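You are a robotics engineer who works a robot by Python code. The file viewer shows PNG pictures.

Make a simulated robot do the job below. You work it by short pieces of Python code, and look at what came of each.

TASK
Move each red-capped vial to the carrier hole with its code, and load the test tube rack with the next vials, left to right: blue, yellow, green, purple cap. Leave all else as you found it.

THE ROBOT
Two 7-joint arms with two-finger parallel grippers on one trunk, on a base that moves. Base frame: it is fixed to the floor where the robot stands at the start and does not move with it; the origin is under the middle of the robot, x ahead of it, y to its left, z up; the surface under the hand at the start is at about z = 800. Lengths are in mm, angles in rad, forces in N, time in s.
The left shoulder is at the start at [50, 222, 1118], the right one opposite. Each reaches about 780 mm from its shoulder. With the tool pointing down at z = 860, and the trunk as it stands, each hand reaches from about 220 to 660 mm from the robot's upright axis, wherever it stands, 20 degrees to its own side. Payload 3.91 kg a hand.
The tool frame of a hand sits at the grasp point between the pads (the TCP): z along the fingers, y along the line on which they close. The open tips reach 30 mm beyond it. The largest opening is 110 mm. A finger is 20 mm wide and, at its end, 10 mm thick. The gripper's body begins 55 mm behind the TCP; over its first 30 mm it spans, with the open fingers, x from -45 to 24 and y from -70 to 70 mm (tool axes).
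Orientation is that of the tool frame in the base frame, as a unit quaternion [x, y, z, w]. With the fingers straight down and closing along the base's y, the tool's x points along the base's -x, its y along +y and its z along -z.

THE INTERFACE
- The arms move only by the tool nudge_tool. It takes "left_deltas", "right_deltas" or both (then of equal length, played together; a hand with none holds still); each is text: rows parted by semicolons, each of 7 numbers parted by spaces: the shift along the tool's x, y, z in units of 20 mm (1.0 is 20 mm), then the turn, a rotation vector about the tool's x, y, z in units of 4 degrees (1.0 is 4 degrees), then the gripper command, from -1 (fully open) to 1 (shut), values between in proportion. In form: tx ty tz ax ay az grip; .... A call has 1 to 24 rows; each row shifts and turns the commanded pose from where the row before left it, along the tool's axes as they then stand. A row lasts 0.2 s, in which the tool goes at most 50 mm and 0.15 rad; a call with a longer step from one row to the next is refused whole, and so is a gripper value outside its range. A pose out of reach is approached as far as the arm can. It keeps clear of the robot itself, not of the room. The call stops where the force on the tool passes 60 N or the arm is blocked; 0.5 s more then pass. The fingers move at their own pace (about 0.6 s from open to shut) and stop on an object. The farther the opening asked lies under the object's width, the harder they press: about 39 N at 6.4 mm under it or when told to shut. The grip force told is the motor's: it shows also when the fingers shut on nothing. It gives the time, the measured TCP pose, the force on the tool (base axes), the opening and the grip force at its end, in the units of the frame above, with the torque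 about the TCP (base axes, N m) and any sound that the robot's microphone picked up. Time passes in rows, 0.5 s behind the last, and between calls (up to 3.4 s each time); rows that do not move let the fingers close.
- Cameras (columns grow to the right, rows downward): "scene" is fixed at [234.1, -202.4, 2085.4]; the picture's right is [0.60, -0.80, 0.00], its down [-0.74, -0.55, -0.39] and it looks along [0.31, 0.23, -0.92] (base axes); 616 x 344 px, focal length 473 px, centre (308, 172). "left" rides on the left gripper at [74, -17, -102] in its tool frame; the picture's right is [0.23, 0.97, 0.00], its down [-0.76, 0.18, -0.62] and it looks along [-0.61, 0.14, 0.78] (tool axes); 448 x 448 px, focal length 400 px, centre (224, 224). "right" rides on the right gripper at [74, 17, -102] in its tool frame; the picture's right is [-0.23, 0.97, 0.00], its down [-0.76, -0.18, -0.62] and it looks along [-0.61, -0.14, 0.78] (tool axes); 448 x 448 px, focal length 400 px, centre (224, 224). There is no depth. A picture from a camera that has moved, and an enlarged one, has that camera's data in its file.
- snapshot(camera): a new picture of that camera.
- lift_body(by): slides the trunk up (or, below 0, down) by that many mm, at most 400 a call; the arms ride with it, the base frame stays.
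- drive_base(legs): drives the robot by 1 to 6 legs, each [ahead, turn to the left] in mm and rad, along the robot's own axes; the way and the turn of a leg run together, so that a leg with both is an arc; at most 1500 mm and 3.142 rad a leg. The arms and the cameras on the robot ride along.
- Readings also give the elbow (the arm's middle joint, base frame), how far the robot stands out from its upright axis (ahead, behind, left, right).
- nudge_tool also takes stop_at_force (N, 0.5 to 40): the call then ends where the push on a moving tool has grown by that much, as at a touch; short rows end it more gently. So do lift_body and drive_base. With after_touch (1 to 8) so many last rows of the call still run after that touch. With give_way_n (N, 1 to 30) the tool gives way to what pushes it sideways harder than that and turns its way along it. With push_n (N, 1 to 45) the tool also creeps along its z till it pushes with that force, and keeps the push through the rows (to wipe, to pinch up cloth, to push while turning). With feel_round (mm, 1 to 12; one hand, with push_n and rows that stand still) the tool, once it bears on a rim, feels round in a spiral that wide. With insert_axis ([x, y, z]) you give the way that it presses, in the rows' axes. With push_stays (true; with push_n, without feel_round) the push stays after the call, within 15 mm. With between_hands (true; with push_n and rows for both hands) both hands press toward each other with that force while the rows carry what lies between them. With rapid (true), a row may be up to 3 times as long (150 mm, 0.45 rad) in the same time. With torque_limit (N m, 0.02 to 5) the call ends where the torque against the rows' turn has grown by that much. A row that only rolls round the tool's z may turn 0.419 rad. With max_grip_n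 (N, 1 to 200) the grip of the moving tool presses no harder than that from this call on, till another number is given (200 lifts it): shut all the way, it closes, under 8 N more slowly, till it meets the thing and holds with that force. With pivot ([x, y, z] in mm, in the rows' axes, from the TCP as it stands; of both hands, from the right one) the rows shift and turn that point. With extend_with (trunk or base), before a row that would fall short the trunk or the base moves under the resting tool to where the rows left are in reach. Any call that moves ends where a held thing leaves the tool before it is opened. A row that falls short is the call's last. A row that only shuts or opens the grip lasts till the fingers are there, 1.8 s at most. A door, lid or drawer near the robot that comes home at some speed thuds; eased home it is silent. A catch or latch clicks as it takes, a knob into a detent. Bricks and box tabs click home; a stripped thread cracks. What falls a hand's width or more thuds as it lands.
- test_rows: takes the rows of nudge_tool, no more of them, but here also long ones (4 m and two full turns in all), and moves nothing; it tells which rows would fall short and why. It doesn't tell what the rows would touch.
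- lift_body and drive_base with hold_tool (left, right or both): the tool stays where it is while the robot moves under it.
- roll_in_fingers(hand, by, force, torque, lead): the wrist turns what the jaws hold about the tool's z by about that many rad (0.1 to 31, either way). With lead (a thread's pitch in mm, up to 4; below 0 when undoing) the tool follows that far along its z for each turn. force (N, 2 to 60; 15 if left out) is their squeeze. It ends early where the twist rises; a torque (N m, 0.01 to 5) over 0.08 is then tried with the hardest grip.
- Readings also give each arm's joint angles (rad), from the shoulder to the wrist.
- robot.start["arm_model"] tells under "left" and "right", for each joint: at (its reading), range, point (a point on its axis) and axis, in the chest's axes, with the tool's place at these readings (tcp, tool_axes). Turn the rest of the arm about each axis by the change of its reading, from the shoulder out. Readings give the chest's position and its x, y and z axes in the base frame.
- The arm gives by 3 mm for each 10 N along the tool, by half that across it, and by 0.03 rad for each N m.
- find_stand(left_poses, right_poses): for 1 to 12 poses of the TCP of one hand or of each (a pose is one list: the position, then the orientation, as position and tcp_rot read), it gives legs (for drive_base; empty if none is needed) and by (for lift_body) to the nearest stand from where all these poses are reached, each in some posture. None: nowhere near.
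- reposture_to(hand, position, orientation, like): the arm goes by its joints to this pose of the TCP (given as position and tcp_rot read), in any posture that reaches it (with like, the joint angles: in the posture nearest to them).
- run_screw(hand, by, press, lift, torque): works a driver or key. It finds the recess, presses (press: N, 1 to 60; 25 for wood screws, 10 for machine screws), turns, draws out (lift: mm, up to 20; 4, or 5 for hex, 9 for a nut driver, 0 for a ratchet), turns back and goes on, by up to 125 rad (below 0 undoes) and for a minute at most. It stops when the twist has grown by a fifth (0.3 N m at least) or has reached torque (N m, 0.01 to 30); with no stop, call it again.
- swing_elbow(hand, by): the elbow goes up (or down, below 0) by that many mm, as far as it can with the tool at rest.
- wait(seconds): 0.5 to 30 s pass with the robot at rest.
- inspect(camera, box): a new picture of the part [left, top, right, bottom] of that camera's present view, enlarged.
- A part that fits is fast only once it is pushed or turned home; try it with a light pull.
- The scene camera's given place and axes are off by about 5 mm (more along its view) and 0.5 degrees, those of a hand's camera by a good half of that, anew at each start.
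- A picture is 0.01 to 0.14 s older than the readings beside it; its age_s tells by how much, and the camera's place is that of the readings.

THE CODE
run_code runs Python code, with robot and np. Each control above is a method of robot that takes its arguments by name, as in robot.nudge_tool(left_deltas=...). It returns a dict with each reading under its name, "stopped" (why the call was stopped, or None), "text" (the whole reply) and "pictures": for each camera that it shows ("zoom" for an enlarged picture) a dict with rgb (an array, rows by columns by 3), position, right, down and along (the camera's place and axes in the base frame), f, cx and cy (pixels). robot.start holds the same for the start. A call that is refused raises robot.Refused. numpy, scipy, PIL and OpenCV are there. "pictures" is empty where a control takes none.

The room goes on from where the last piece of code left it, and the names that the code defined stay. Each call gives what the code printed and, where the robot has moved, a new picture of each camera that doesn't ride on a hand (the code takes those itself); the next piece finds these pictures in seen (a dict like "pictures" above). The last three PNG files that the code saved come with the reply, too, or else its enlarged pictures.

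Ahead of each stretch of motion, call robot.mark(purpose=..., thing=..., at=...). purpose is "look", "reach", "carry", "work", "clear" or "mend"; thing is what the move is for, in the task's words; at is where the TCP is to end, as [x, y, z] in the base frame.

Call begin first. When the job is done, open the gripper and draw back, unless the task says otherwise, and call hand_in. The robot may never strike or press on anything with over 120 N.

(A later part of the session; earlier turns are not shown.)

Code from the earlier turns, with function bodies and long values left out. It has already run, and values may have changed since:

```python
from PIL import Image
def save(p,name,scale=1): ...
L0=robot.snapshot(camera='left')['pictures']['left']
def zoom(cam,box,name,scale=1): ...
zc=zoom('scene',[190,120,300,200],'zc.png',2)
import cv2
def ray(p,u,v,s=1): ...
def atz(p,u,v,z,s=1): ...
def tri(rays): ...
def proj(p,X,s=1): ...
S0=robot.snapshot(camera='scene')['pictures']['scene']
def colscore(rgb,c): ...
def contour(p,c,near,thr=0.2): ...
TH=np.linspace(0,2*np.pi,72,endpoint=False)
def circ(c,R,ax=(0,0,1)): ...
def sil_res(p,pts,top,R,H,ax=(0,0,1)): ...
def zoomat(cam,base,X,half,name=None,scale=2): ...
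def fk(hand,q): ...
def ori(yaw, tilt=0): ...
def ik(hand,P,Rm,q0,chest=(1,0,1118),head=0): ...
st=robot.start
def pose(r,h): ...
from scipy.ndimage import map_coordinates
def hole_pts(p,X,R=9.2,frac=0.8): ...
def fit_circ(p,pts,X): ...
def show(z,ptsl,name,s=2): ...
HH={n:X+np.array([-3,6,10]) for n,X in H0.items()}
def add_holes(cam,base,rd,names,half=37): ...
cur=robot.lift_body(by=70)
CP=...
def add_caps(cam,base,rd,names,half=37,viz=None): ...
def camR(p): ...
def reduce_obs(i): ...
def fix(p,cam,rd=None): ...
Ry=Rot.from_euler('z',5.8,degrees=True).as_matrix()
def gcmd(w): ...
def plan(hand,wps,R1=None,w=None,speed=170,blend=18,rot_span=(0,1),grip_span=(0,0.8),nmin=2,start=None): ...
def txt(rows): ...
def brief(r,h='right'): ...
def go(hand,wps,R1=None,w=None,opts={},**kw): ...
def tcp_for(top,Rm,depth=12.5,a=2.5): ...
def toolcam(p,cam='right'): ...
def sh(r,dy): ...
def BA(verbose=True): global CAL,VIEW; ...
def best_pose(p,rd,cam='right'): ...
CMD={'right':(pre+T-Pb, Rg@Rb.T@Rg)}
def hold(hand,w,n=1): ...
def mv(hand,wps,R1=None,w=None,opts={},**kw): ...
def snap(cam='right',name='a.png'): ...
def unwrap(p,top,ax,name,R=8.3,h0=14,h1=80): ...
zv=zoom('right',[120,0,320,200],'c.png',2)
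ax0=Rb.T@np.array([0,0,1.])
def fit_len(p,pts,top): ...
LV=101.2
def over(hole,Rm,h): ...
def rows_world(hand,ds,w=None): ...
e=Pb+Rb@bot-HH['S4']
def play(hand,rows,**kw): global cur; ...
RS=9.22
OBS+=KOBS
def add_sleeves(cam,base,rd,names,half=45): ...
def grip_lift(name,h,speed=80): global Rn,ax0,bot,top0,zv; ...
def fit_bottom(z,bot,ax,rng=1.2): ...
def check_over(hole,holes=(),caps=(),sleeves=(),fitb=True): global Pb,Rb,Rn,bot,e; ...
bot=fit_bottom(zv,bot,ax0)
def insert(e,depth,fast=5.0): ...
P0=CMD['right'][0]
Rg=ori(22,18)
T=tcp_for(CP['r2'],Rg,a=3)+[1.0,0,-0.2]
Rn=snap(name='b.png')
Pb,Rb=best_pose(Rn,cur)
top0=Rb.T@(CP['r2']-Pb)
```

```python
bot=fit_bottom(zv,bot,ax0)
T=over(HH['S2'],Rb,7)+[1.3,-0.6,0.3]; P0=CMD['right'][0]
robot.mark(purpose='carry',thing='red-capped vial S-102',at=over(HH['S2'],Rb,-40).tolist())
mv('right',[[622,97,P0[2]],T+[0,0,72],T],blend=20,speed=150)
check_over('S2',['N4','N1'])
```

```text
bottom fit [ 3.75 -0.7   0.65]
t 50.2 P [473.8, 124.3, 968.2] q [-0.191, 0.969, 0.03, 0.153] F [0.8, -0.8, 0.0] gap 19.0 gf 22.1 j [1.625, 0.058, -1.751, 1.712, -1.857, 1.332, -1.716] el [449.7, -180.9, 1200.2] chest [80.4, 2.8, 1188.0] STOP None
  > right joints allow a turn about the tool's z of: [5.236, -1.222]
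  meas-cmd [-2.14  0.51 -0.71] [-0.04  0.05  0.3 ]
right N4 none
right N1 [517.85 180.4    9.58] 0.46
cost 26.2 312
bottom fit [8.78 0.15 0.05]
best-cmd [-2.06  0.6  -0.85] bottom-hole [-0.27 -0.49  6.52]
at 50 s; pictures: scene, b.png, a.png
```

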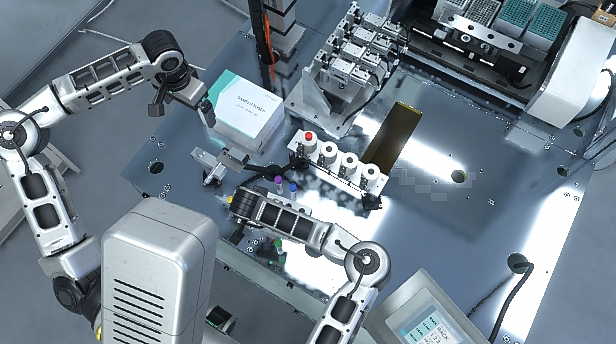

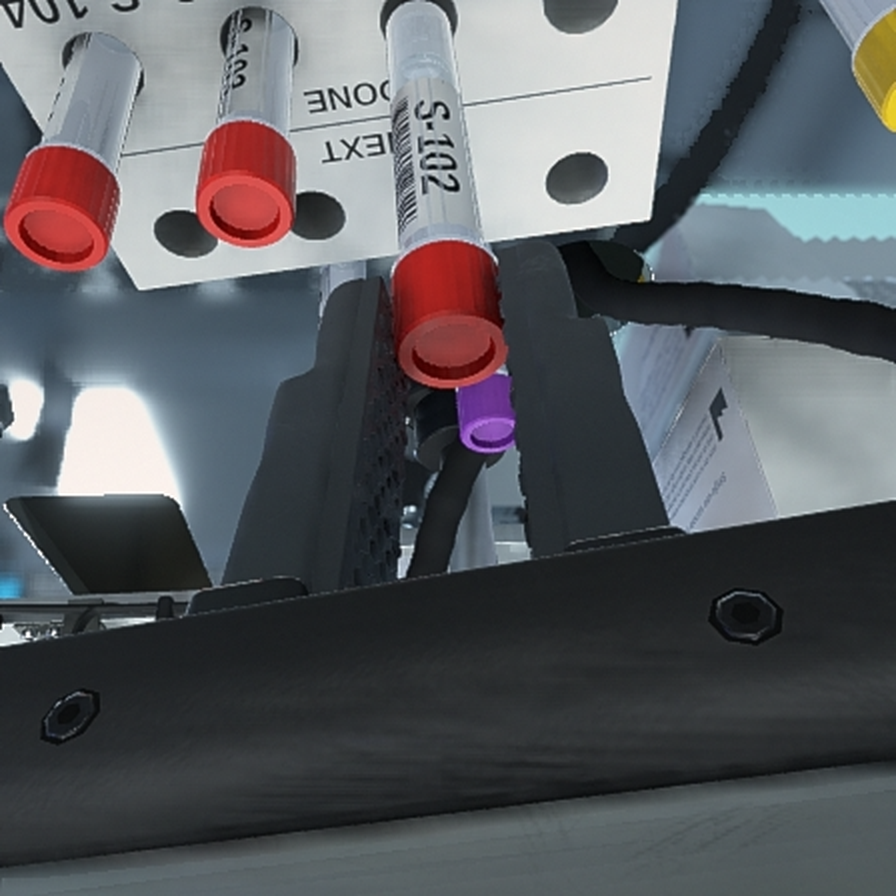

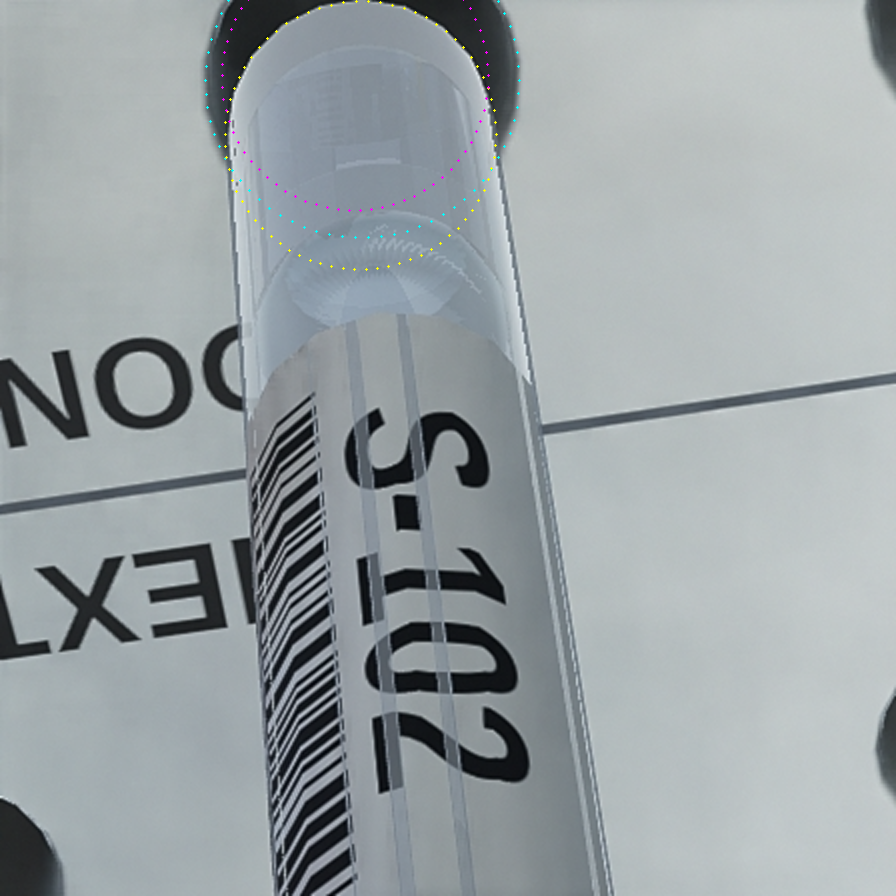

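```python
insert(e*[0.5,0.5,1],39.8)
Rn=snap(); Pb,Rb=best_pose(Rn,cur); print('best-cmd',Pb-CMD['right'][0],'bottom-hole',Pb+Rb@bot-HH['S2'])
add_sleeves('scene',S0,cur,['K2','K3'],20)
for n,yaw,tl in (('r2',22,18),('r2',22,22),('r1',24,26),('r1',24,28),('r1',24,30)):
    Rx=ori(yaw,tl)
    for h in (0,90,120):
        q,er,el=ik('right',tcp_for(CP[n],Rx,a=4)+[0,0,h],Rx,np.array([1.6,-0.1,-1.6,0.7,-1.6,1.3,-2.6]),chest=(80.4,2.8,1188),head=0.101); print(n,tl,h,q,round(er,1))
```

```text
t 54.3 P [475.7, 126.5, 922.9] q [-0.19, 0.969, 0.03, 0.155] F [0.4, -0.4, 1.1] gap 19.0 gf 23.1 j [1.546, 0.038, -1.826, 1.672, -1.946, 1.265, -1.695] el [449.9, -174.7, 1175.2] chest [80.2, 2.7, 1187.9] STOP stopped in row 18 (right hand): the force on the tool changed by as much as was asked; the commanded pose now lies on the row's line, as far along as the tool got
  > right joints allow a turn about the tool's z of: [5.236, -1.396]
  > stopped in row 18 (right hand): the force on the tool changed by as much as was asked; the commanded pose now lies on the row's line, as far along as the tool got
  meas-cmd [-0.38  2.46  0.  ] [ 0.02 -0.17  0.18]
best-cmd [-0.94  1.89 -0.58] bottom-hole [  0.87   1.18 -39.23]
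scene K2 [704.19  84.96   9.22] 0.061
scene K3 [710.06  22.49   9.21] 0.055
r2 18 0 [ 1.59 -0.06 -1.64  0.71 -1.65  1.26 -2.63] 0.0
r2 18 90 [ 1.74 -0.1  -1.58  0.62 -1.59  1.41 -2.7 ] 0.0
r2 18 120 [ 1.79 -0.13 -1.56  0.54 -1.57  1.46 -2.74] 0.0
r2 22 0 [ 1.59  0.01 -1.66  0.86 -1.71  1.2  -2.53] 0.0
r2 22 90 [ 1.74 -0.01 -1.59  0.8  -1.63  1.34 -2.59] 0.0
r2 22 120 [ 1.79 -0.04 -1.57  0.75 -1.61  1.39 -2.63] 0.0
r1 26 0 [ 1.58 -0.16 -1.68  0.71 -1.74  1.13 -2.52] 0.0
r1 26 90 [ 1.73 -0.18 -1.6   0.66 -1.66  1.27 -2.59] 0.0
r1 26 120 [ 1.78 -0.21 -1.58  0.59 -1.63  1.31 -2.64] 0.0
r1 28 0 [ 1.58 -0.13 -1.69  0.79 -1.78  1.1  -2.46] 0.0
r1 28 90 [ 1.73 -0.14 -1.61  0.74 -1.69  1.24 -2.53] 0.0
r1 28 120 [ 1.78 -0.17 -1.58  0.69 -1.66  1.28 -2.58] 0.0
r1 30 0 [ 1.58 -0.1  -1.69  0.86 -1.82  1.07 -2.41] 0.0
r1 30 90 [ 1.73 -0.11 -1.62  0.82 -1.72  1.21 -2.48] 0.0
r1 30 120 [ 1.78 -0.13 -1.59  0.77 -1.69  1.25 -2.52] 0.0
at 54 s; pictures: scene, a.png
```

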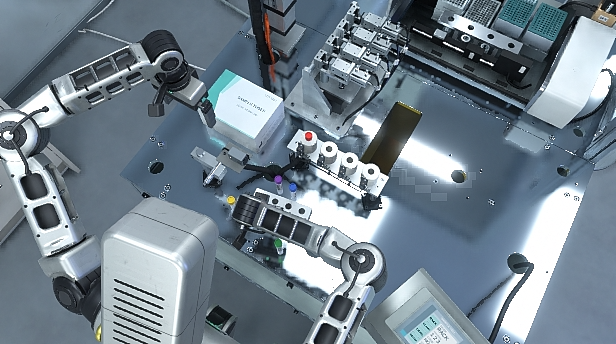

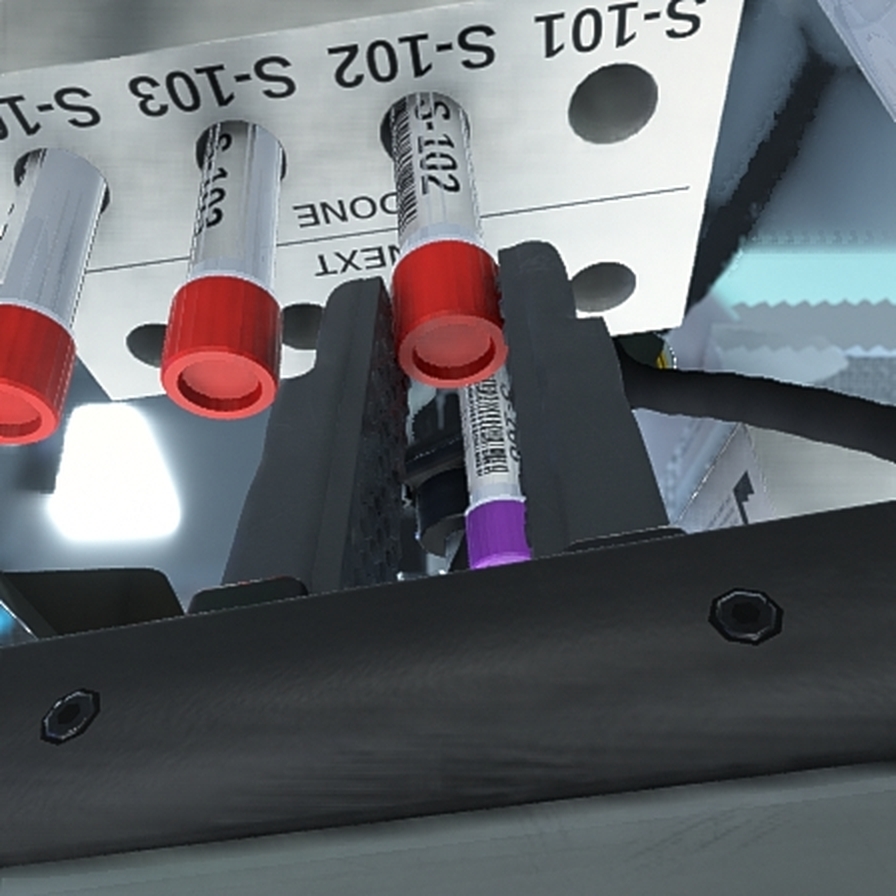

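```python
P0=CMD['right'][0]
robot.mark(purpose='clear',thing='red-capped vial S-102',at=P0.tolist())
play('right',hold('right',28))
Rg=ori(22,28); T=tcp_for(CP['r1'],Rg,depth=12,a=4.5)+[1.3,-0.3,-0.2]
robot.mark(purpose='reach',thing='red-capped vial in holder 1',at=T.tolist())
mv('right',[P0+[0,0,60],[580,130,1075],T+[0,0,72],T],Rg,32,blend=14,speed=125,rot_span=(0.15,0.8),grip_span=(0.15,0.3))
Rn=snap(name='b.png'); add_caps('right',Rn,cur,['r1']); add_sleeves('right',Rn,cur,['K2']); BA(False)
Pb,Rb=best_pose(Rn,cur); top0=Rb.T@(CP['r1']-Pb); print('best-cmd',Pb-CMD['right'][0],'cap in tool',top0)
if abs(top0[1])<1.2 and 16<top0[2]<21: grip_lift('red-capped vial from holder 1',123)
```

```text
t 54.9 P [474.6, 124.4, 921.8] q [-0.19, 0.969, 0.03, 0.155] F [0.2, -0.3, -0.1] gap 28.1 gf 0.0 j [1.546, 0.042, -1.827, 1.679, -1.948, 1.265, -1.691] el [448.9, -176.6, 1176.1] chest [80.4, 2.8, 1188.0] STOP None
  > right joints allow a turn about the tool's z of: [5.236, -1.396]
  meas-cmd [-1.48  0.36 -1.1 ] [ 0.02 -0.17  0.18]
t 59.4 P [687.7, 143.8, 999.6] q [-0.188, 0.952, 0.049, 0.236] F [-0.3, -0.1, 1.0] gap 31.9 gf 0.0 j [1.578, -0.133, -1.682, 0.789, -1.796, 1.11, -2.426] el [436.9, -123.0, 1187.0] chest [80.3, 2.8, 1188.0] STOP None
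  > right joints allow a turn about the tool's z of: [5.585, -0.524]
  meas-cmd [-2.02  0.46 -2.37] [0.2  0.19 0.41]
right r1 [695.49 148.49  10.03  14.15] 0.926 False
right K2 none
cost 26.8 320
best-cmd [-1.97  1.02 -2.  ] cap in tool [-2.51 -1.02 17.61]
t 60.2 P [687.5, 143.8, 999.6] q [-0.188, 0.952, 0.049, 0.236] F [0.1, 1.3, 0.5] gap 19.5 gf 22.7 j [1.58, -0.133, -1.682, 0.789, -1.796, 1.112, -2.424] el [436.9, -123.0, 1187.0] chest [80.4, 2.8, 1188.0] STOP None
  > right joints allow a turn about the tool's z of: [5.585, -0.524]
  meas-cmd [-2.22  0.46 -2.37] [0.2  0.19 0.41]
t 62.7 P [687.3, 145.6, 1123.8] q [-0.187, 0.953, 0.048, 0.235] F [-0.4, 0.8, -0.1] gap 19.5 gf 22.6 j [1.782, -0.178, -1.571, 0.677, -1.677, 1.302, -2.545] el [428.5, -112.8, 1247.5] chest [80.4, 2.7, 1188.0] STOP None
  > right joints allow a turn about the tool's z of: [5.585, -0.349]
  meas-cmd [-2.42  2.26 -1.17] [0.09 0.31 0.25]
at 63 s; pictures: scene, b.png, a.png, c.png
```

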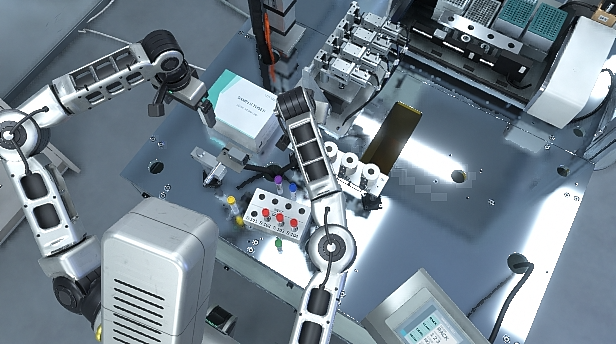

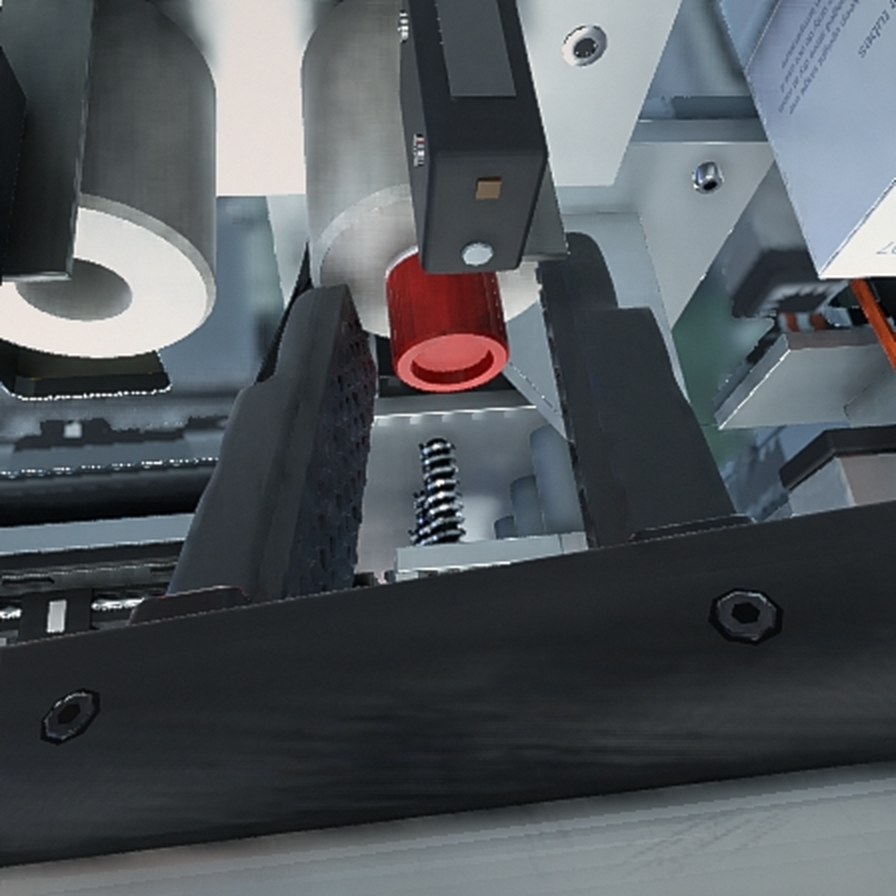

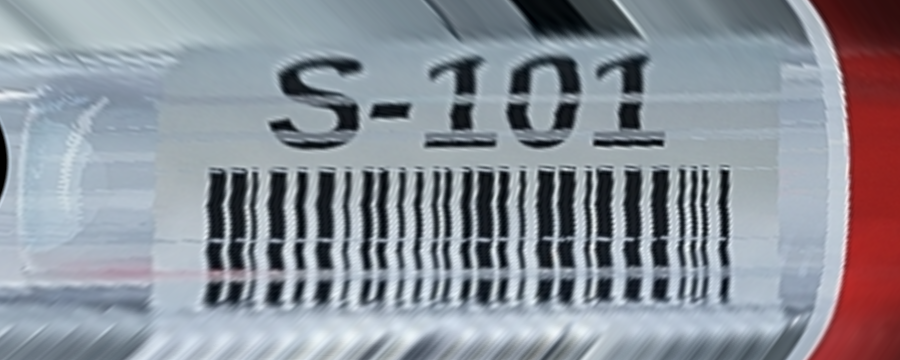

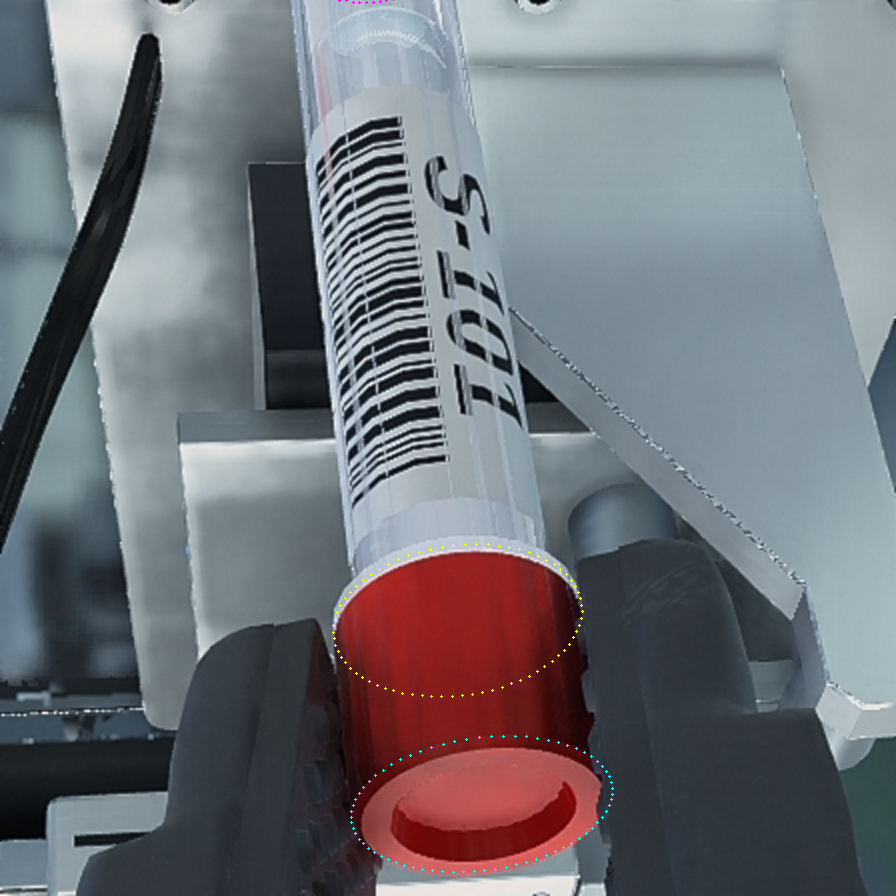

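```python
def vial_axes(bot,ax):
    t=toolcam(Rn); v=t['position']-bot; e1=v-(v@ax)*ax; e1/=np.linalg.norm(e1); return e1,np.cross(ax,e1)
def edge_profile(z,top,bot,name):
    t=toolcam(z); ax=(top-bot)/np.linalg.norm(top-bot); e1,e2=vial_axes(bot,ax)
    h=np.linspace(105,10,475); b=np.linspace(-12,12,961)
    X=top-h[:,None,None]*ax+b[None,:,None]*e2; uv=proj(t,X)-.5
    im=cv2.remap(np.ascontiguousarray(z['rgb']).astype(np.uint8),uv[...,0].astype(np.float32),uv[...,1].astype(np.float32),cv2.INTER_CUBIC)
    for r in (-9,-8,8,9): im[::6,int(round((r+12)*40))]=(255,0,0)
    Image.fromarray(im).save(name)
e1,e2=vial_axes(bot,ax0); bot=bot-0.6*e1+0.5*e2
T=over(HH['S1'],Rb,6)+[1.4,-0.8,0.6]; P0=CMD['right'][0]
robot.mark(purpose='carry',thing='red-capped vial S-101',at=over(HH['S1'],Rb,-40).tolist())
mv('right',[[606,146,P0[2]],T+[0,0,75],T],blend=20,speed=150)
check_over('S1',['N4','N3','N2'],['blue','purple'],fitb=False)
zv=zoom('right',[120,0,320,200],'a.png',2); edge_profile(zv,top0,bot,'a.png')
unwrap(toolcam(zv),top0,top0-bot,'c.png');
```

```text
t 66.1 P [458.1, 162.6, 965.0] q [-0.187, 0.953, 0.048, 0.235] F [0.2, -0.7, 0.2] gap 19.5 gf 22.4 j [1.66, -0.077, -1.829, 1.723, -2.026, 1.292, -1.506] el [439.8, -142.1, 1208.3] chest [80.4, 2.7, 1188.0] STOP None
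  > right joints allow a turn about the tool's z of: [5.061, -1.571]
  meas-cmd [-3.31  2.09 -0.19] [0.09 0.31 0.25]
right N4 none
right N3 none
right N2 none
right blue [579.62 112.88  10.14  16.61] 0.089 True
right purple [575.03 165.41   7.55  15.44] 0.322 False
cost 28.9 330
best-cmd [-3.    2.43 -1.36] bottom-hole [-1.89  1.47  5.04]
at 66 s; pictures: scene, b.png, a.png, c.png
```

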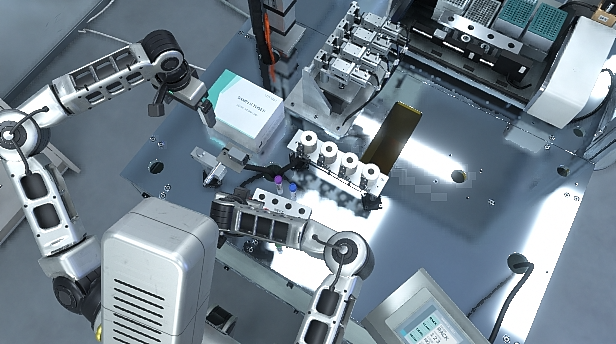

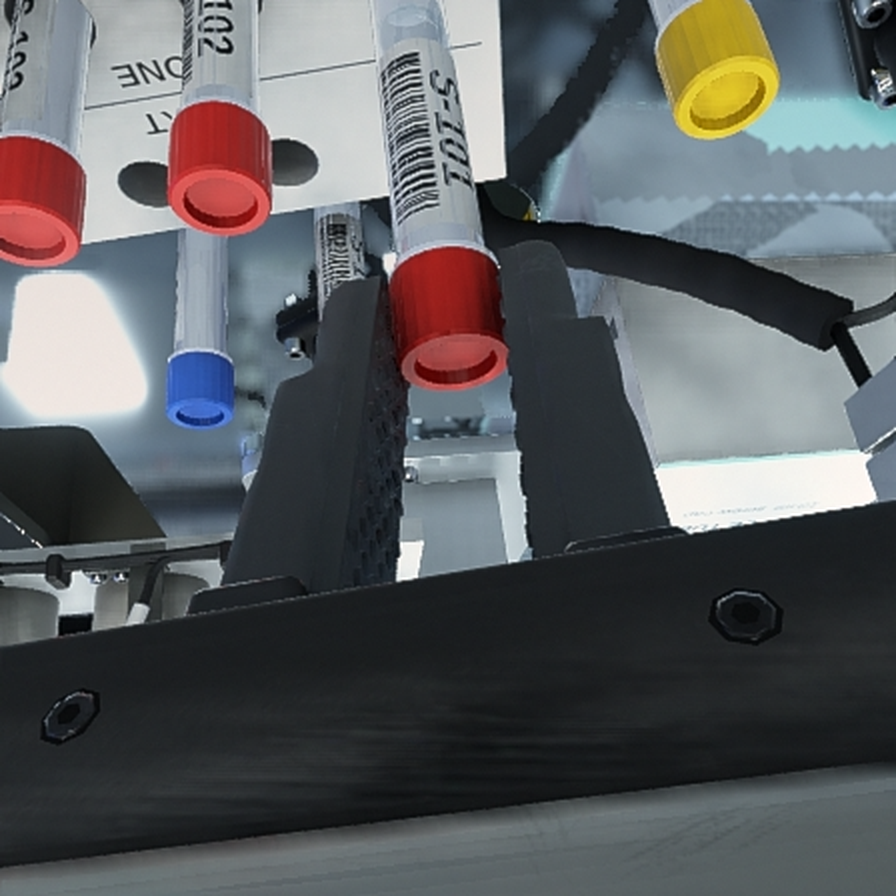

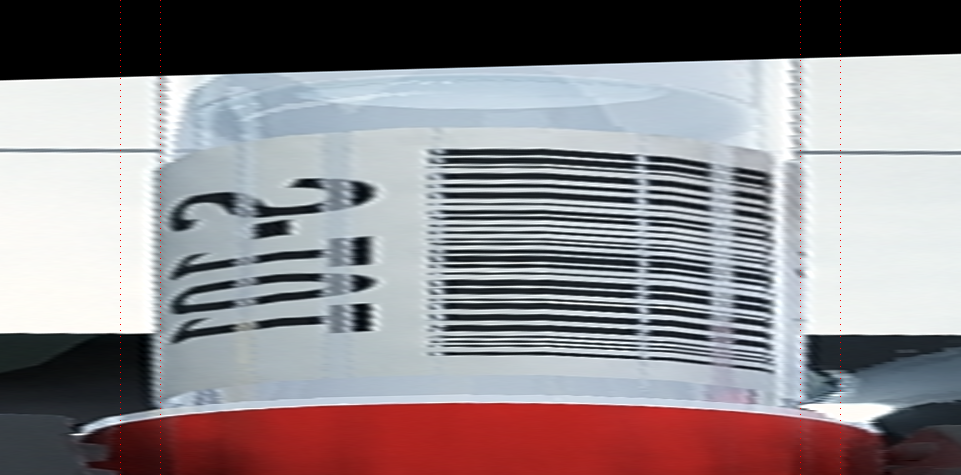

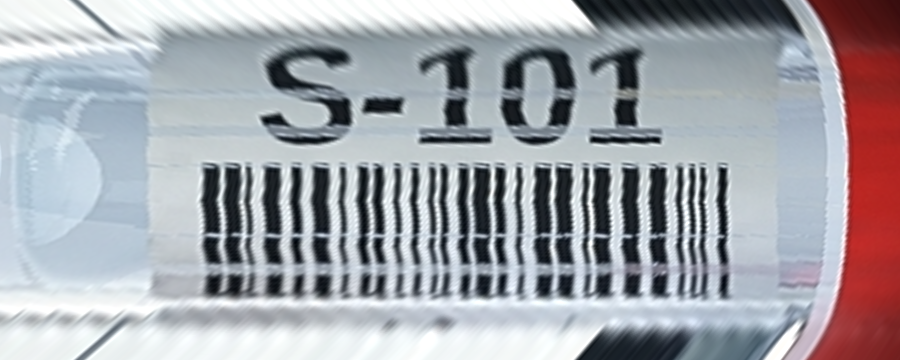

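```python
def arc_pts(A,X,R,rng=1.5):
    rgb=cv2.GaussianBlur(A['rgb'].astype(np.float32),(0,0),0.8); g=rgb.mean(-1); sat=(rgb.max(-1)-rgb.min(-1))/(rgb.max(-1)+30)
    rs=np.linspace(R-rng,R+rng,61); out=[]
    for th in TH:
        uv=proj(A,np.array(X)+np.outer(rs,[np.cos(th),np.sin(th),0]))
        if uv.min()<1 or uv[:,0].max()>g.shape[1]-1 or uv[:,1].max()>g.shape[0]-1: continue
        co=[uv[:,1]-.5,uv[:,0]-.5]; v=map_coordinates(g,co,order=1)
        if map_coordinates(sat,co,order=1).max()>0.16 or v[-8:].min()<140 or v[:8].mean()>0.78*v[-8:].mean(): continue
        k=np.where(v<0.8*v[-8:].mean())[0].max(); out.append((uv[k]+uv[min(k+1,60)])/2)
    return np.array(out)
def add_arcs(cam,base,rd,names,half=45):
    for n in names:
        X=HH[n]; R_=RS if n[0]=='K' else 9.5; b=fix(base,cam,rd)
        z=zoomat(cam,b,X,half); A=fix(z,cam,rd); pts=arc_pts(A,X,R_)
        if len(pts)<30: print(n,'few',len(pts)); continue
        x,s=fit_circ(A,pts,X); s*=np.linalg.norm(X-A['position'])/A['f']; print(cam,n,len(pts),x-[X[0],X[1],0],round(s,3))
        if s<0.12 and abs(x[2]-R_)<0.2: OBS.append((cam,z,rd,'sleeve' if n[0]=='K' else 'hole',n,pts))
add_arcs('right',Rn,cur,['N2','N3']); add_caps('right',Rn,cur,['yellow'])
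add_sleeves('scene',S0,cur,['K1'],20); BA()
Pb,Rb=best_pose(Rn,cur); e=Pb+Rb@bot-HH['S1']; print('best-cmd',Pb-CMD['right'][0],'bottom-hole',e)
```

```text
right N2 46 [ 0.08 -0.09  9.45] 0.05
right N3 47 [ 0.29 -0.12  9.57] 0.047
right yellow [448.31 222.84   9.99  16.17] 0.226 True
scene K1 [697.84 147.27   9.24] 0.06
cost 30.7 346
{'scene': array([ 1.57, -2.87, -4.03,  1.34, -4.93, -1.74]), 'right': array([-0.85,  1.32,  5.29, -0.13,  0.59,  3.07]), 'left': array([-0.53,  1.46,  0.11, -1.59, -0.71, -0.81])}
sd right [0.34 0.66 0.62 1.38 1.3  1.24] [0.62 0.44 0.66 0.   0.07 0.69 0.69 0.79]
{'S1': [470.3, 165.2, 843.2], 'S2': [481.4, 126.8, 843.2], 'S3': [492.4, 88.3, 843.2], 'S4': [503.5, 49.9, 843.2], 'yellow': [452.8, 224.0, 899.8], 'purple': [575.9, 160.3, 899.8], 'blue': [581.8, 114.4, 899.8], 'green': [437.1, 50.0, 899.8], 'r1': [697.8, 147.3, 985.6], 'r2': [704.1, 84.9, 985.6], 'r3': [710.5, 22.5, 985.6], 'r4': [716.8, -39.9, 985.6], 'K1': [697.5, 147.1, 967.9], 'K2': [703.9, 84.7, 967.9], 'K3': [710.1, 22.6, 967.9], 'K4': [716.6, -39.9, 967.9]}
best-cmd [-3.03  2.49 -1.35] bottom-hole [-1.95  1.55  5.03]
at 66 s; pictures: 185_zoom.png, 186_zoom.png, 187_zoom.png
```

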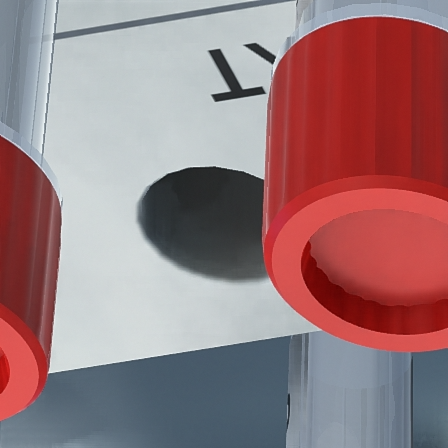

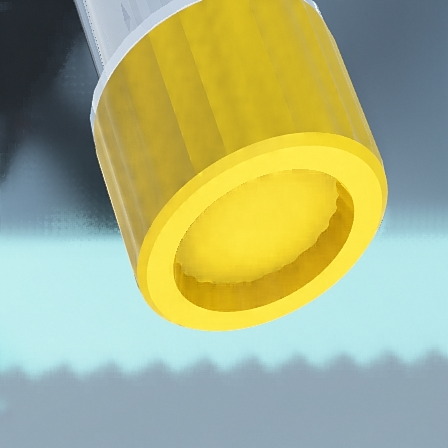

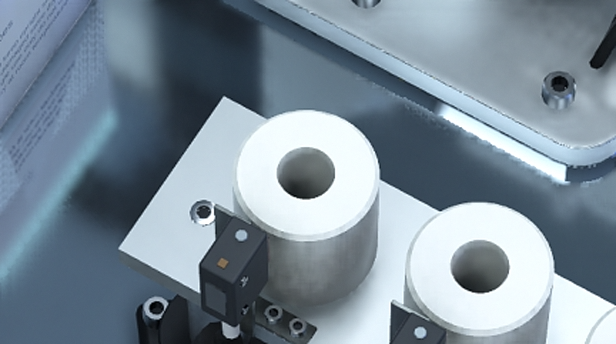

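```python
ds=[[1.0,-1.0,-0.6],[0.6,-0.6,-0.9],[0,0,-1.3],[0,0,-1.5],[0,0,-1.5],[0,0,-2]]+[[0,0,-4.7]]*7+[[0,0,-1.5]]*7
play('right',rows_world('right',ds),stop_at_force=4)
Rn=snap(); Pb,Rb=best_pose(Rn,cur); print('best-cmd',Pb-CMD['right'][0],'bottom-hole',Pb+Rb@bot-HH['S1'])
# scanner geometry with the refined cameras
A=fix(zc,'scene'); B=fix(L0,'left',st)
for n,a_,b_ in (('led',(489,321),(332,314)),('plate corner',(568,459),(222,219)),('plate far',(484,187),(433,397)),('rod end',(283,532),(432,30)),('clamp corner',(393,492),(360,127)),('clamp far',(447,398),(355,232))):
    print(n,tri([ray(A,*a_,2),ray(B,*b_,2)]))
zsc=zoom('scene',[180,135,270,195],'b.png',2)
```

```text
t 70.4 P [461.9, 161.5, 919.9] q [-0.186, 0.952, 0.048, 0.238] F [-0.1, 0.1, 1.2] gap 19.5 gf 22.5 j [1.581, -0.089, -1.913, 1.688, -2.122, 1.232, -1.47] el [443.3, -135.4, 1183.0] chest [80.3, 2.7, 1188.0] STOP stopped in row 19 (right hand): the force on the tool changed by as much as was asked; the commanded pose now lies on the row's line, as far along as the tool got
  > right joints allow a turn about the tool's z of: [5.061, -1.745]
  > stopped in row 19 (right hand): the force on the tool changed by as much as was asked; the commanded pose now lies on the row's line, as far along as the tool got
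  meas-cmd [-1.11  2.59  0.  ] [ 0.19 -0.04  0.15]
best-cmd [-1.71  1.97 -0.48] bottom-hole [  1.5   -0.37 -39.34]
led (array([522.21, 266.7 , 994.05]), [0.00844359067902616, 0.008443590679024516])
plate corner (array([506.91, 226.44, 974.78]), [0.03515495478943148, 0.03515495478932146])
plate far (array([562.65, 308.56, 970.09]), [0.6278162915159627, 0.6278162915159439])
rod end (array([438.7 , 280.93, 969.76]), [0.42660615198864327, 0.426606151988626])
clamp corner (array([469.94, 264.9 , 966.52]), [0.7574555484641828, 0.7574555484642045])
clamp far (array([500.96, 268.9 , 974.5 ]), [0.6484543812864509, 0.6484543812864749])
at 70 s; pictures: scene, a.png, b.png
```

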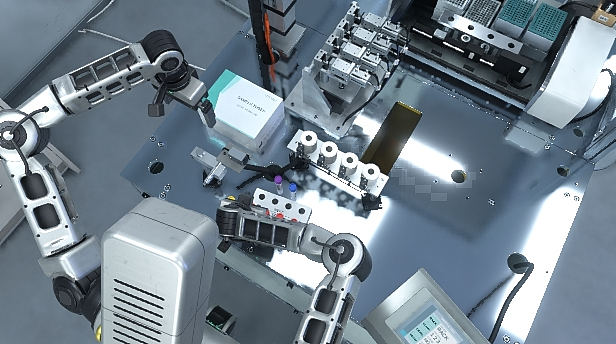

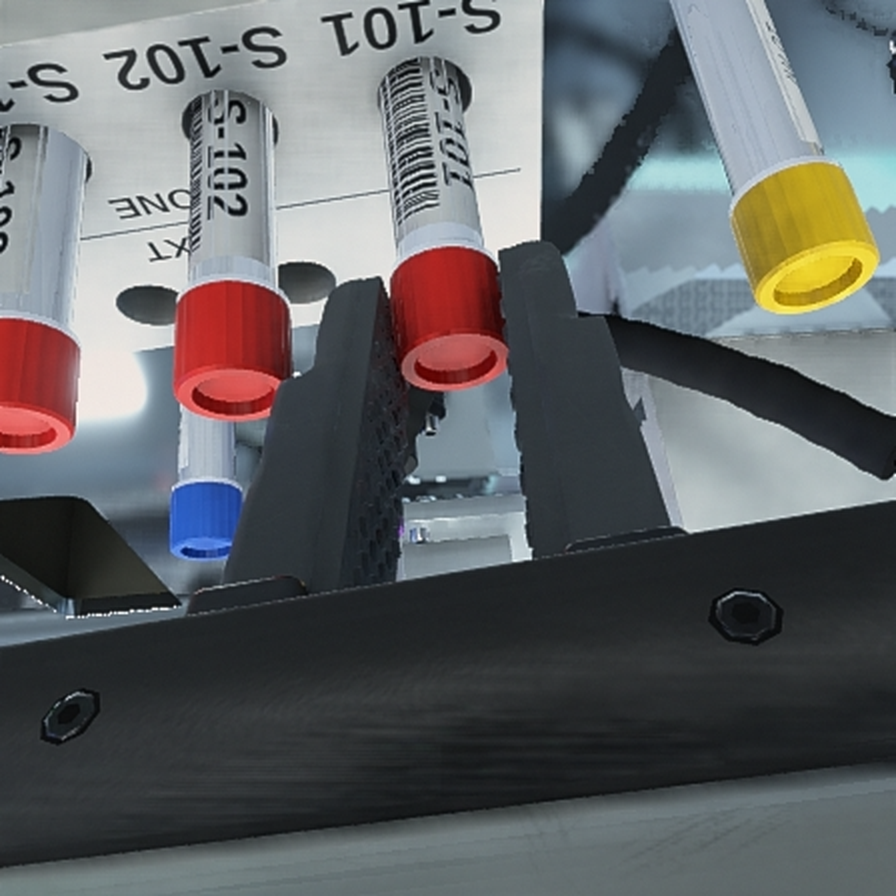

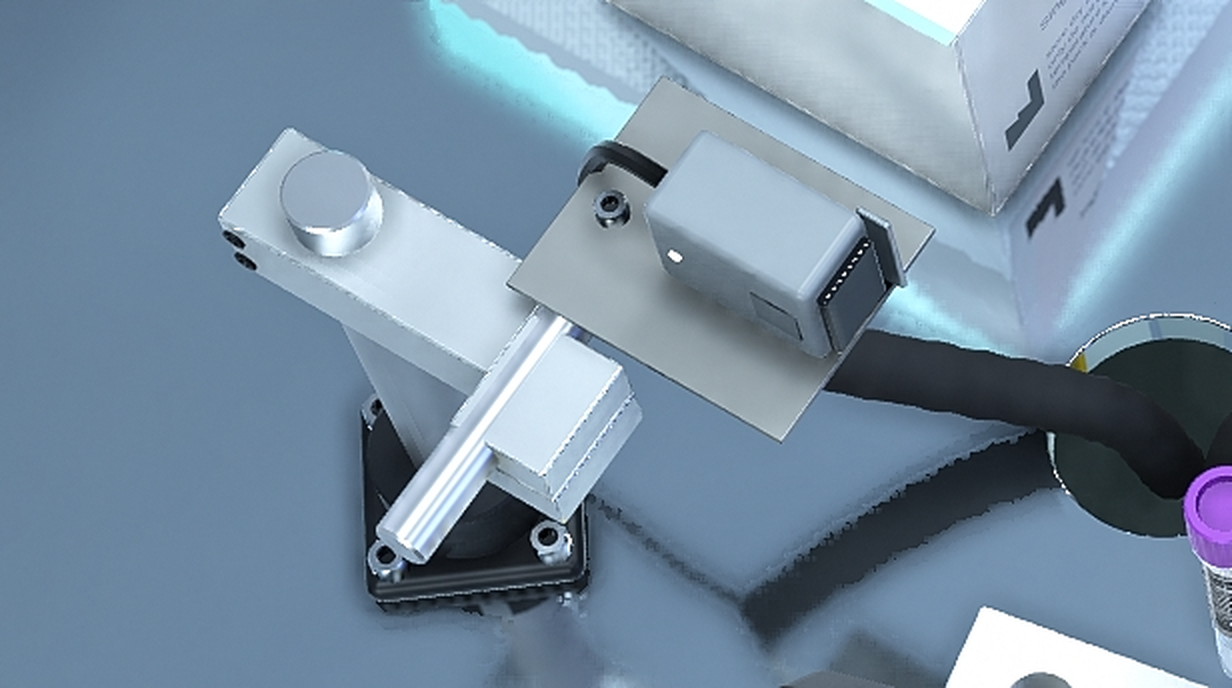

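```python
add_caps('right',Rn,cur,['yellow']); add_arcs('right',Rn,cur,['N2','N3']); BA(False)
P0=CMD['right'][0]
robot.mark(purpose='clear',thing='red-capped vial S-101',at=P0.tolist())
play('right',hold('right',28))
Rg=ori(22,28); T=tcp_for(CP['blue'],Rg,depth=12,a=4.5)+[1.6,-1.0,1.0]
robot.mark(purpose='reach',thing='blue-capped vial',at=T.tolist())
mv('right',[P0+[0,0,55],T+[0,0,60],T],Rg,32,blend=12,speed=95,grip_span=(0.2,0.4))
Rn=snap(name='b.png'); add_caps('right',Rn,cur,['blue','purple']); BA(False)
Pb,Rb=best_pose(Rn,cur); top0=Rb.T@(CP['blue']-Pb); print('best-cmd',Pb-CMD['right'][0],'cap in tool',top0)
```

```text
right yellow [448.07 224.6   10.09  16.77] 0.088 True
right N2 41 [0.68 0.61 9.37] 0.041
right N3 53 [0.94 0.24 9.49] 0.058
cost 35.3 364
t 71.0 P [461.9, 161.4, 919.8] q [-0.186, 0.952, 0.048, 0.237] F [0.6, -0.3, 0.7] gap 28.3 gf 0.1 j [1.581, -0.089, -1.913, 1.688, -2.121, 1.232, -1.47] el [443.3, -135.4, 1183.0] chest [80.4, 2.8, 1188.0] STOP None
  > right joints allow a turn about the tool's z of: [5.061, -1.745]
  meas-cmd [-1.11  2.49 -0.1 ] [0.17 0.07 0.16]
t 74.6 P [571.1, 112.8, 916.3] q [-0.186, 0.952, 0.048, 0.237] F [-0.1, 0.1, 0.1] gap 31.1 gf 0.1 j [1.564, 0.098, -1.908, 1.501, -2.058, 1.059, -1.813] el [451.2, -195.4, 1176.8] chest [80.4, 2.7, 1188.0] STOP None
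  > right joints allow a turn about the tool's z of: [5.411, -1.222]
  meas-cmd [-2.81  3.17 -1.24] [0.17 0.07 0.16]
right blue [576.92 114.46   9.96  16.78] 0.125 True
right purple [571.   160.74   9.79  17.05] 0.529 False
cost 37.3 374
best-cmd [-2.31  1.77 -1.53] cap in tool [-1.75 -0.9  19.17]
at 75 s; pictures: scene, b.png
```

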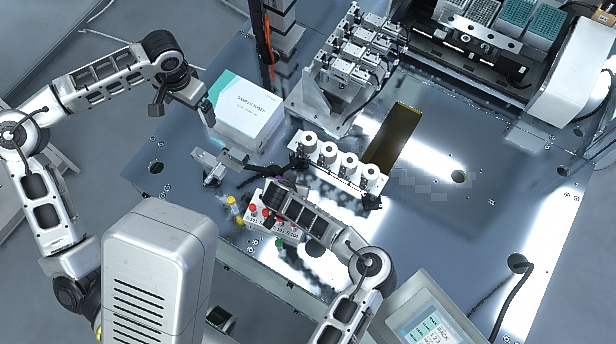

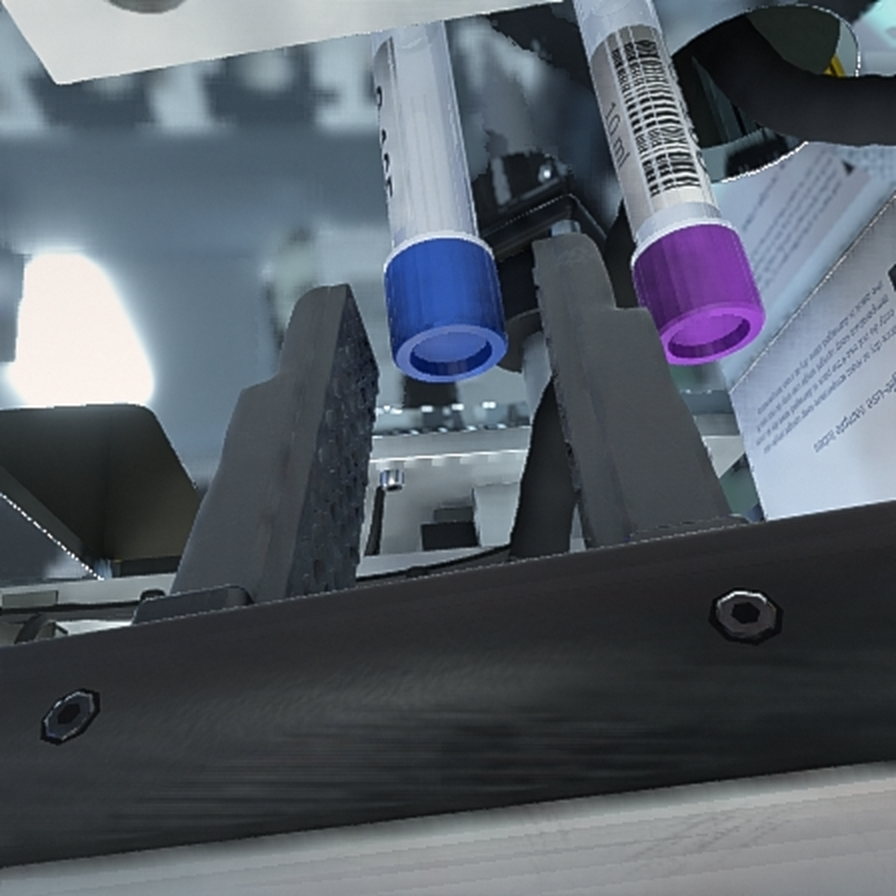

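```python
def sensor_clear(path,bot):
    m=1e9; pts=[P+Rm@bot for P,Rm in path]
    for a_,b_ in zip(pts[:-1],pts[1:]):
        for s in np.linspace(0,1,8):
            X=a_+(b_-a_)*s
            for k in range(1,5):
                q=Ry.T@(X-HH['K%d'%k]); dx=max(-60-q[0],q[0]+36,0); dy=max(-8-q[1],q[1]-12,0)
                m=min(m,np.hypot(max(np.hypot(dx,dy)-8.3,0),max(X[2]-995,0)))
    return m
def grip():
    global top0,ax0,bot,zpre
    zpre=zoom('right',[120,0,320,200],'a.png',2)
    rows=[np.r_[0,top0[1]/20,0,0,0,0,gcmd(26)]]+hold('right',0)
    play('right',rows,max_grip_n=25)
    assert 16<cur['right_finger_gap']<22
    ax0=Rb.T@np.array([0,0,1.]); pre=(top0.copy(),ax0.copy())
    top0[1]=0; ax0[1]=0; ax0/=np.linalg.norm(ax0); bot=top0-LV*ax0
    return pre
PRE=grip()
T=over(HH['K1'],Rb,7)+[2.0,-1.0,1.0]; P0=CMD['right'][0]
wps=[P0+[0,0,125],[598,122,1141],T+[0,0,48],T]
rows,path=plan('right',wps,start=CMD['right'],blend=11,speed=120); print('clear',sensor_clear(path,bot))
assert sensor_clear(path,bot)>14
robot.mark(purpose='carry',thing='blue-capped vial',at=over(HH['K1'],Rb,-83).tolist())
play('right',rows)
check_over('K1',fitb=False)
zv=zoom('right',[120,0,320,200],'a.png',2); edge_profile(zv,top0,bot,'a.png')
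i1=unwrap(toolcam(zpre),*PRE,'c.png',h1=86); i2=unwrap(toolcam(zv),top0,top0-bot,'c.png',h1=86); Image.fromarray(np.vstack([i1,i2])).save('c.png')
```

```text
t 75.6 P [573.6, 111.5, 916.5] q [-0.186, 0.952, 0.048, 0.237] F [1.4, 0.2, 0.1] gap 19.0 gf 19.0 j [1.562, 0.098, -1.908, 1.497, -2.056, 1.058, -1.819] el [451.2, -195.4, 1176.8] chest [80.4, 2.8, 1188.0] STOP None
  > right joints allow a turn about the tool's z of: [5.411, -1.222]
  meas-cmd [-0.65  2.71 -1.04] [0.17 0.07 0.16]
clear 28.1114065611828
t 80.1 P [689.5, 143.2, 1092.7] q [-0.186, 0.952, 0.048, 0.237] F [-0.4, -0.1, -0.6] gap 18.7 gf 23.4 j [1.752, -0.147, -1.648, 0.745, -1.656, 1.232, -2.498] el [431.4, -121.6, 1238.8] chest [80.4, 2.8, 1188.0] STOP None
  > right joints allow a turn about the tool's z of: [5.411, -0.524]
  meas-cmd [-0.38  1.29 -0.48] [0.17 0.07 0.16]
cost 37.3 374
best-cmd [-0.48  1.34 -0.66] bottom-hole [1.54 0.33 7.34]
at 80 s; pictures: scene, b.png, a.png, c.png
```

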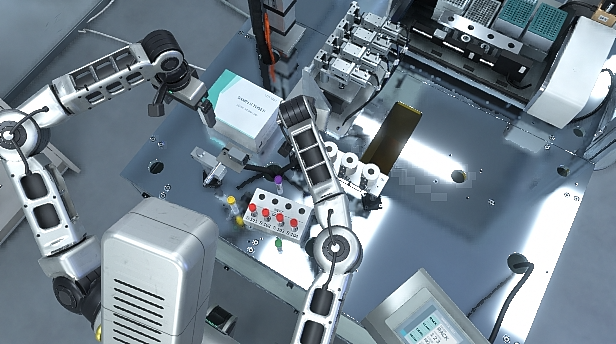

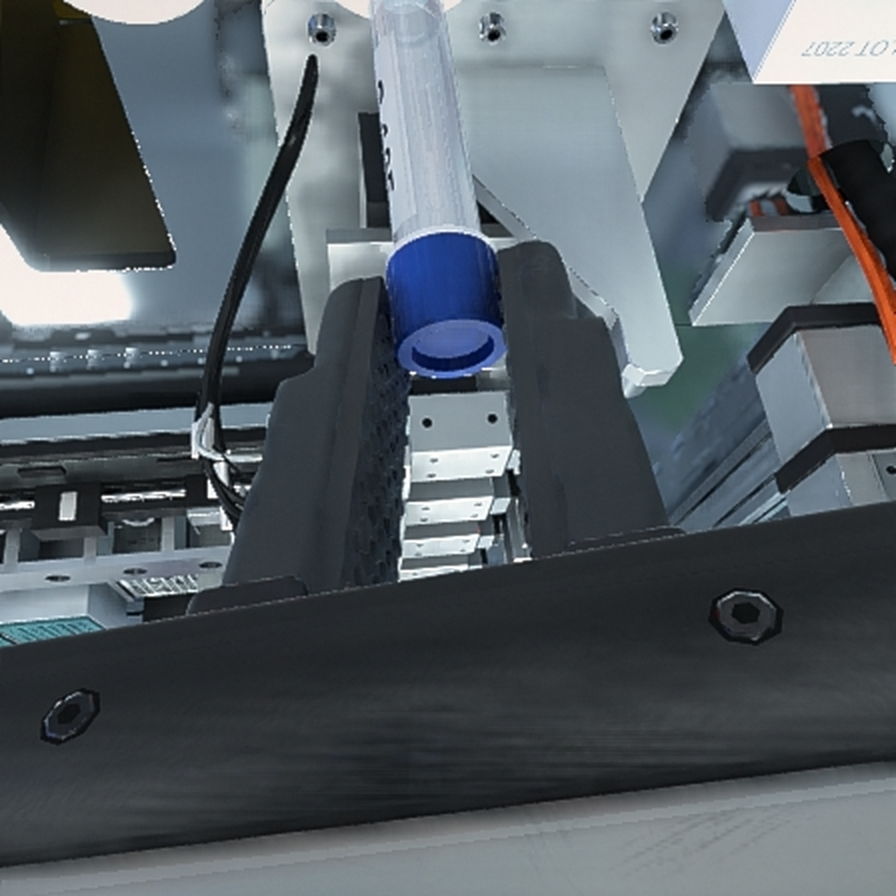

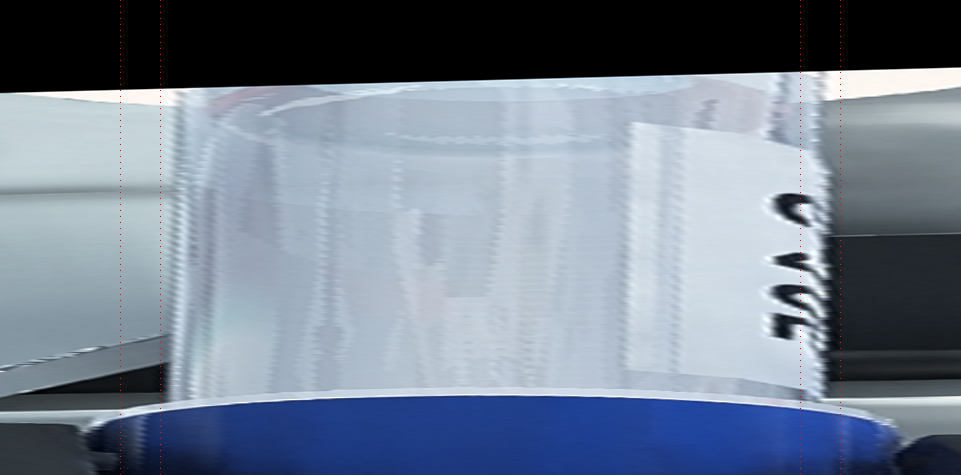

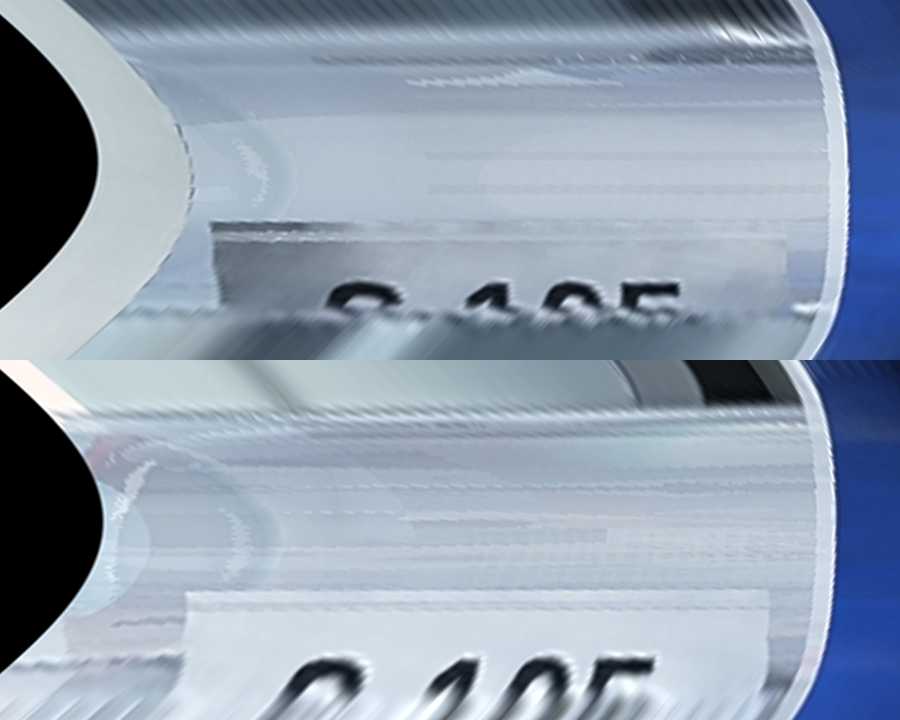

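```python
e1,e2=vial_axes(bot,ax0); bot=bot+1.6*e1+0.45*e2; top0=top0+1.45*e1+0.35*e2
zv=zoom('right',[120,0,320,200],'a.png',2)
i1=unwrap(toolcam(zpre),*PRE,'c.png',h1=86); i2=unwrap(toolcam(zv),top0,top0-bot,'c.png',h1=86); Image.fromarray(np.vstack([i1,i2])).save('c.png')
def topview(A,C,name,half=28,s=16,rings=()):
    g=np.arange(-half,half,1/s); X=np.array(C)+np.stack([-g[:,None]+0*g[None,:],-g[None,:]+0*g[:,None],0*g[:,None]*g[None,:]],-1)
    uv=proj(A,X)-.5; im=cv2.remap(np.ascontiguousarray(A['rgb']).astype(np.uint8),uv[...,0].astype(np.float32),uv[...,1].astype(np.float32),cv2.INTER_CUBIC)
    for R_ in rings:
        for th in np.linspace(0,2*np.pi,120): cv2.circle(im,(int(round((half+R_*np.cos(th))*s)),int(round((half+R_*np.sin(th))*s))),1,(255,0,0),-1)
    Image.fromarray(im).save(name)
zz=zoom('right',[0,0,120,120],'a.png'); topview(fix(zz,'right',cur),HH['K2'],'a.png',rings=(22.1,))
zz=zoom('right',[140,0,260,120],'b.png'); topview(fix(zz,'right',cur),HH['K1'],'b.png',rings=(22.1,))
print(Pb+Rb@bot-HH['K1'])
```

```text
[ 0.1  -0.52  7.34]
at 80 s; pictures: c.png, a.png, b.png
```

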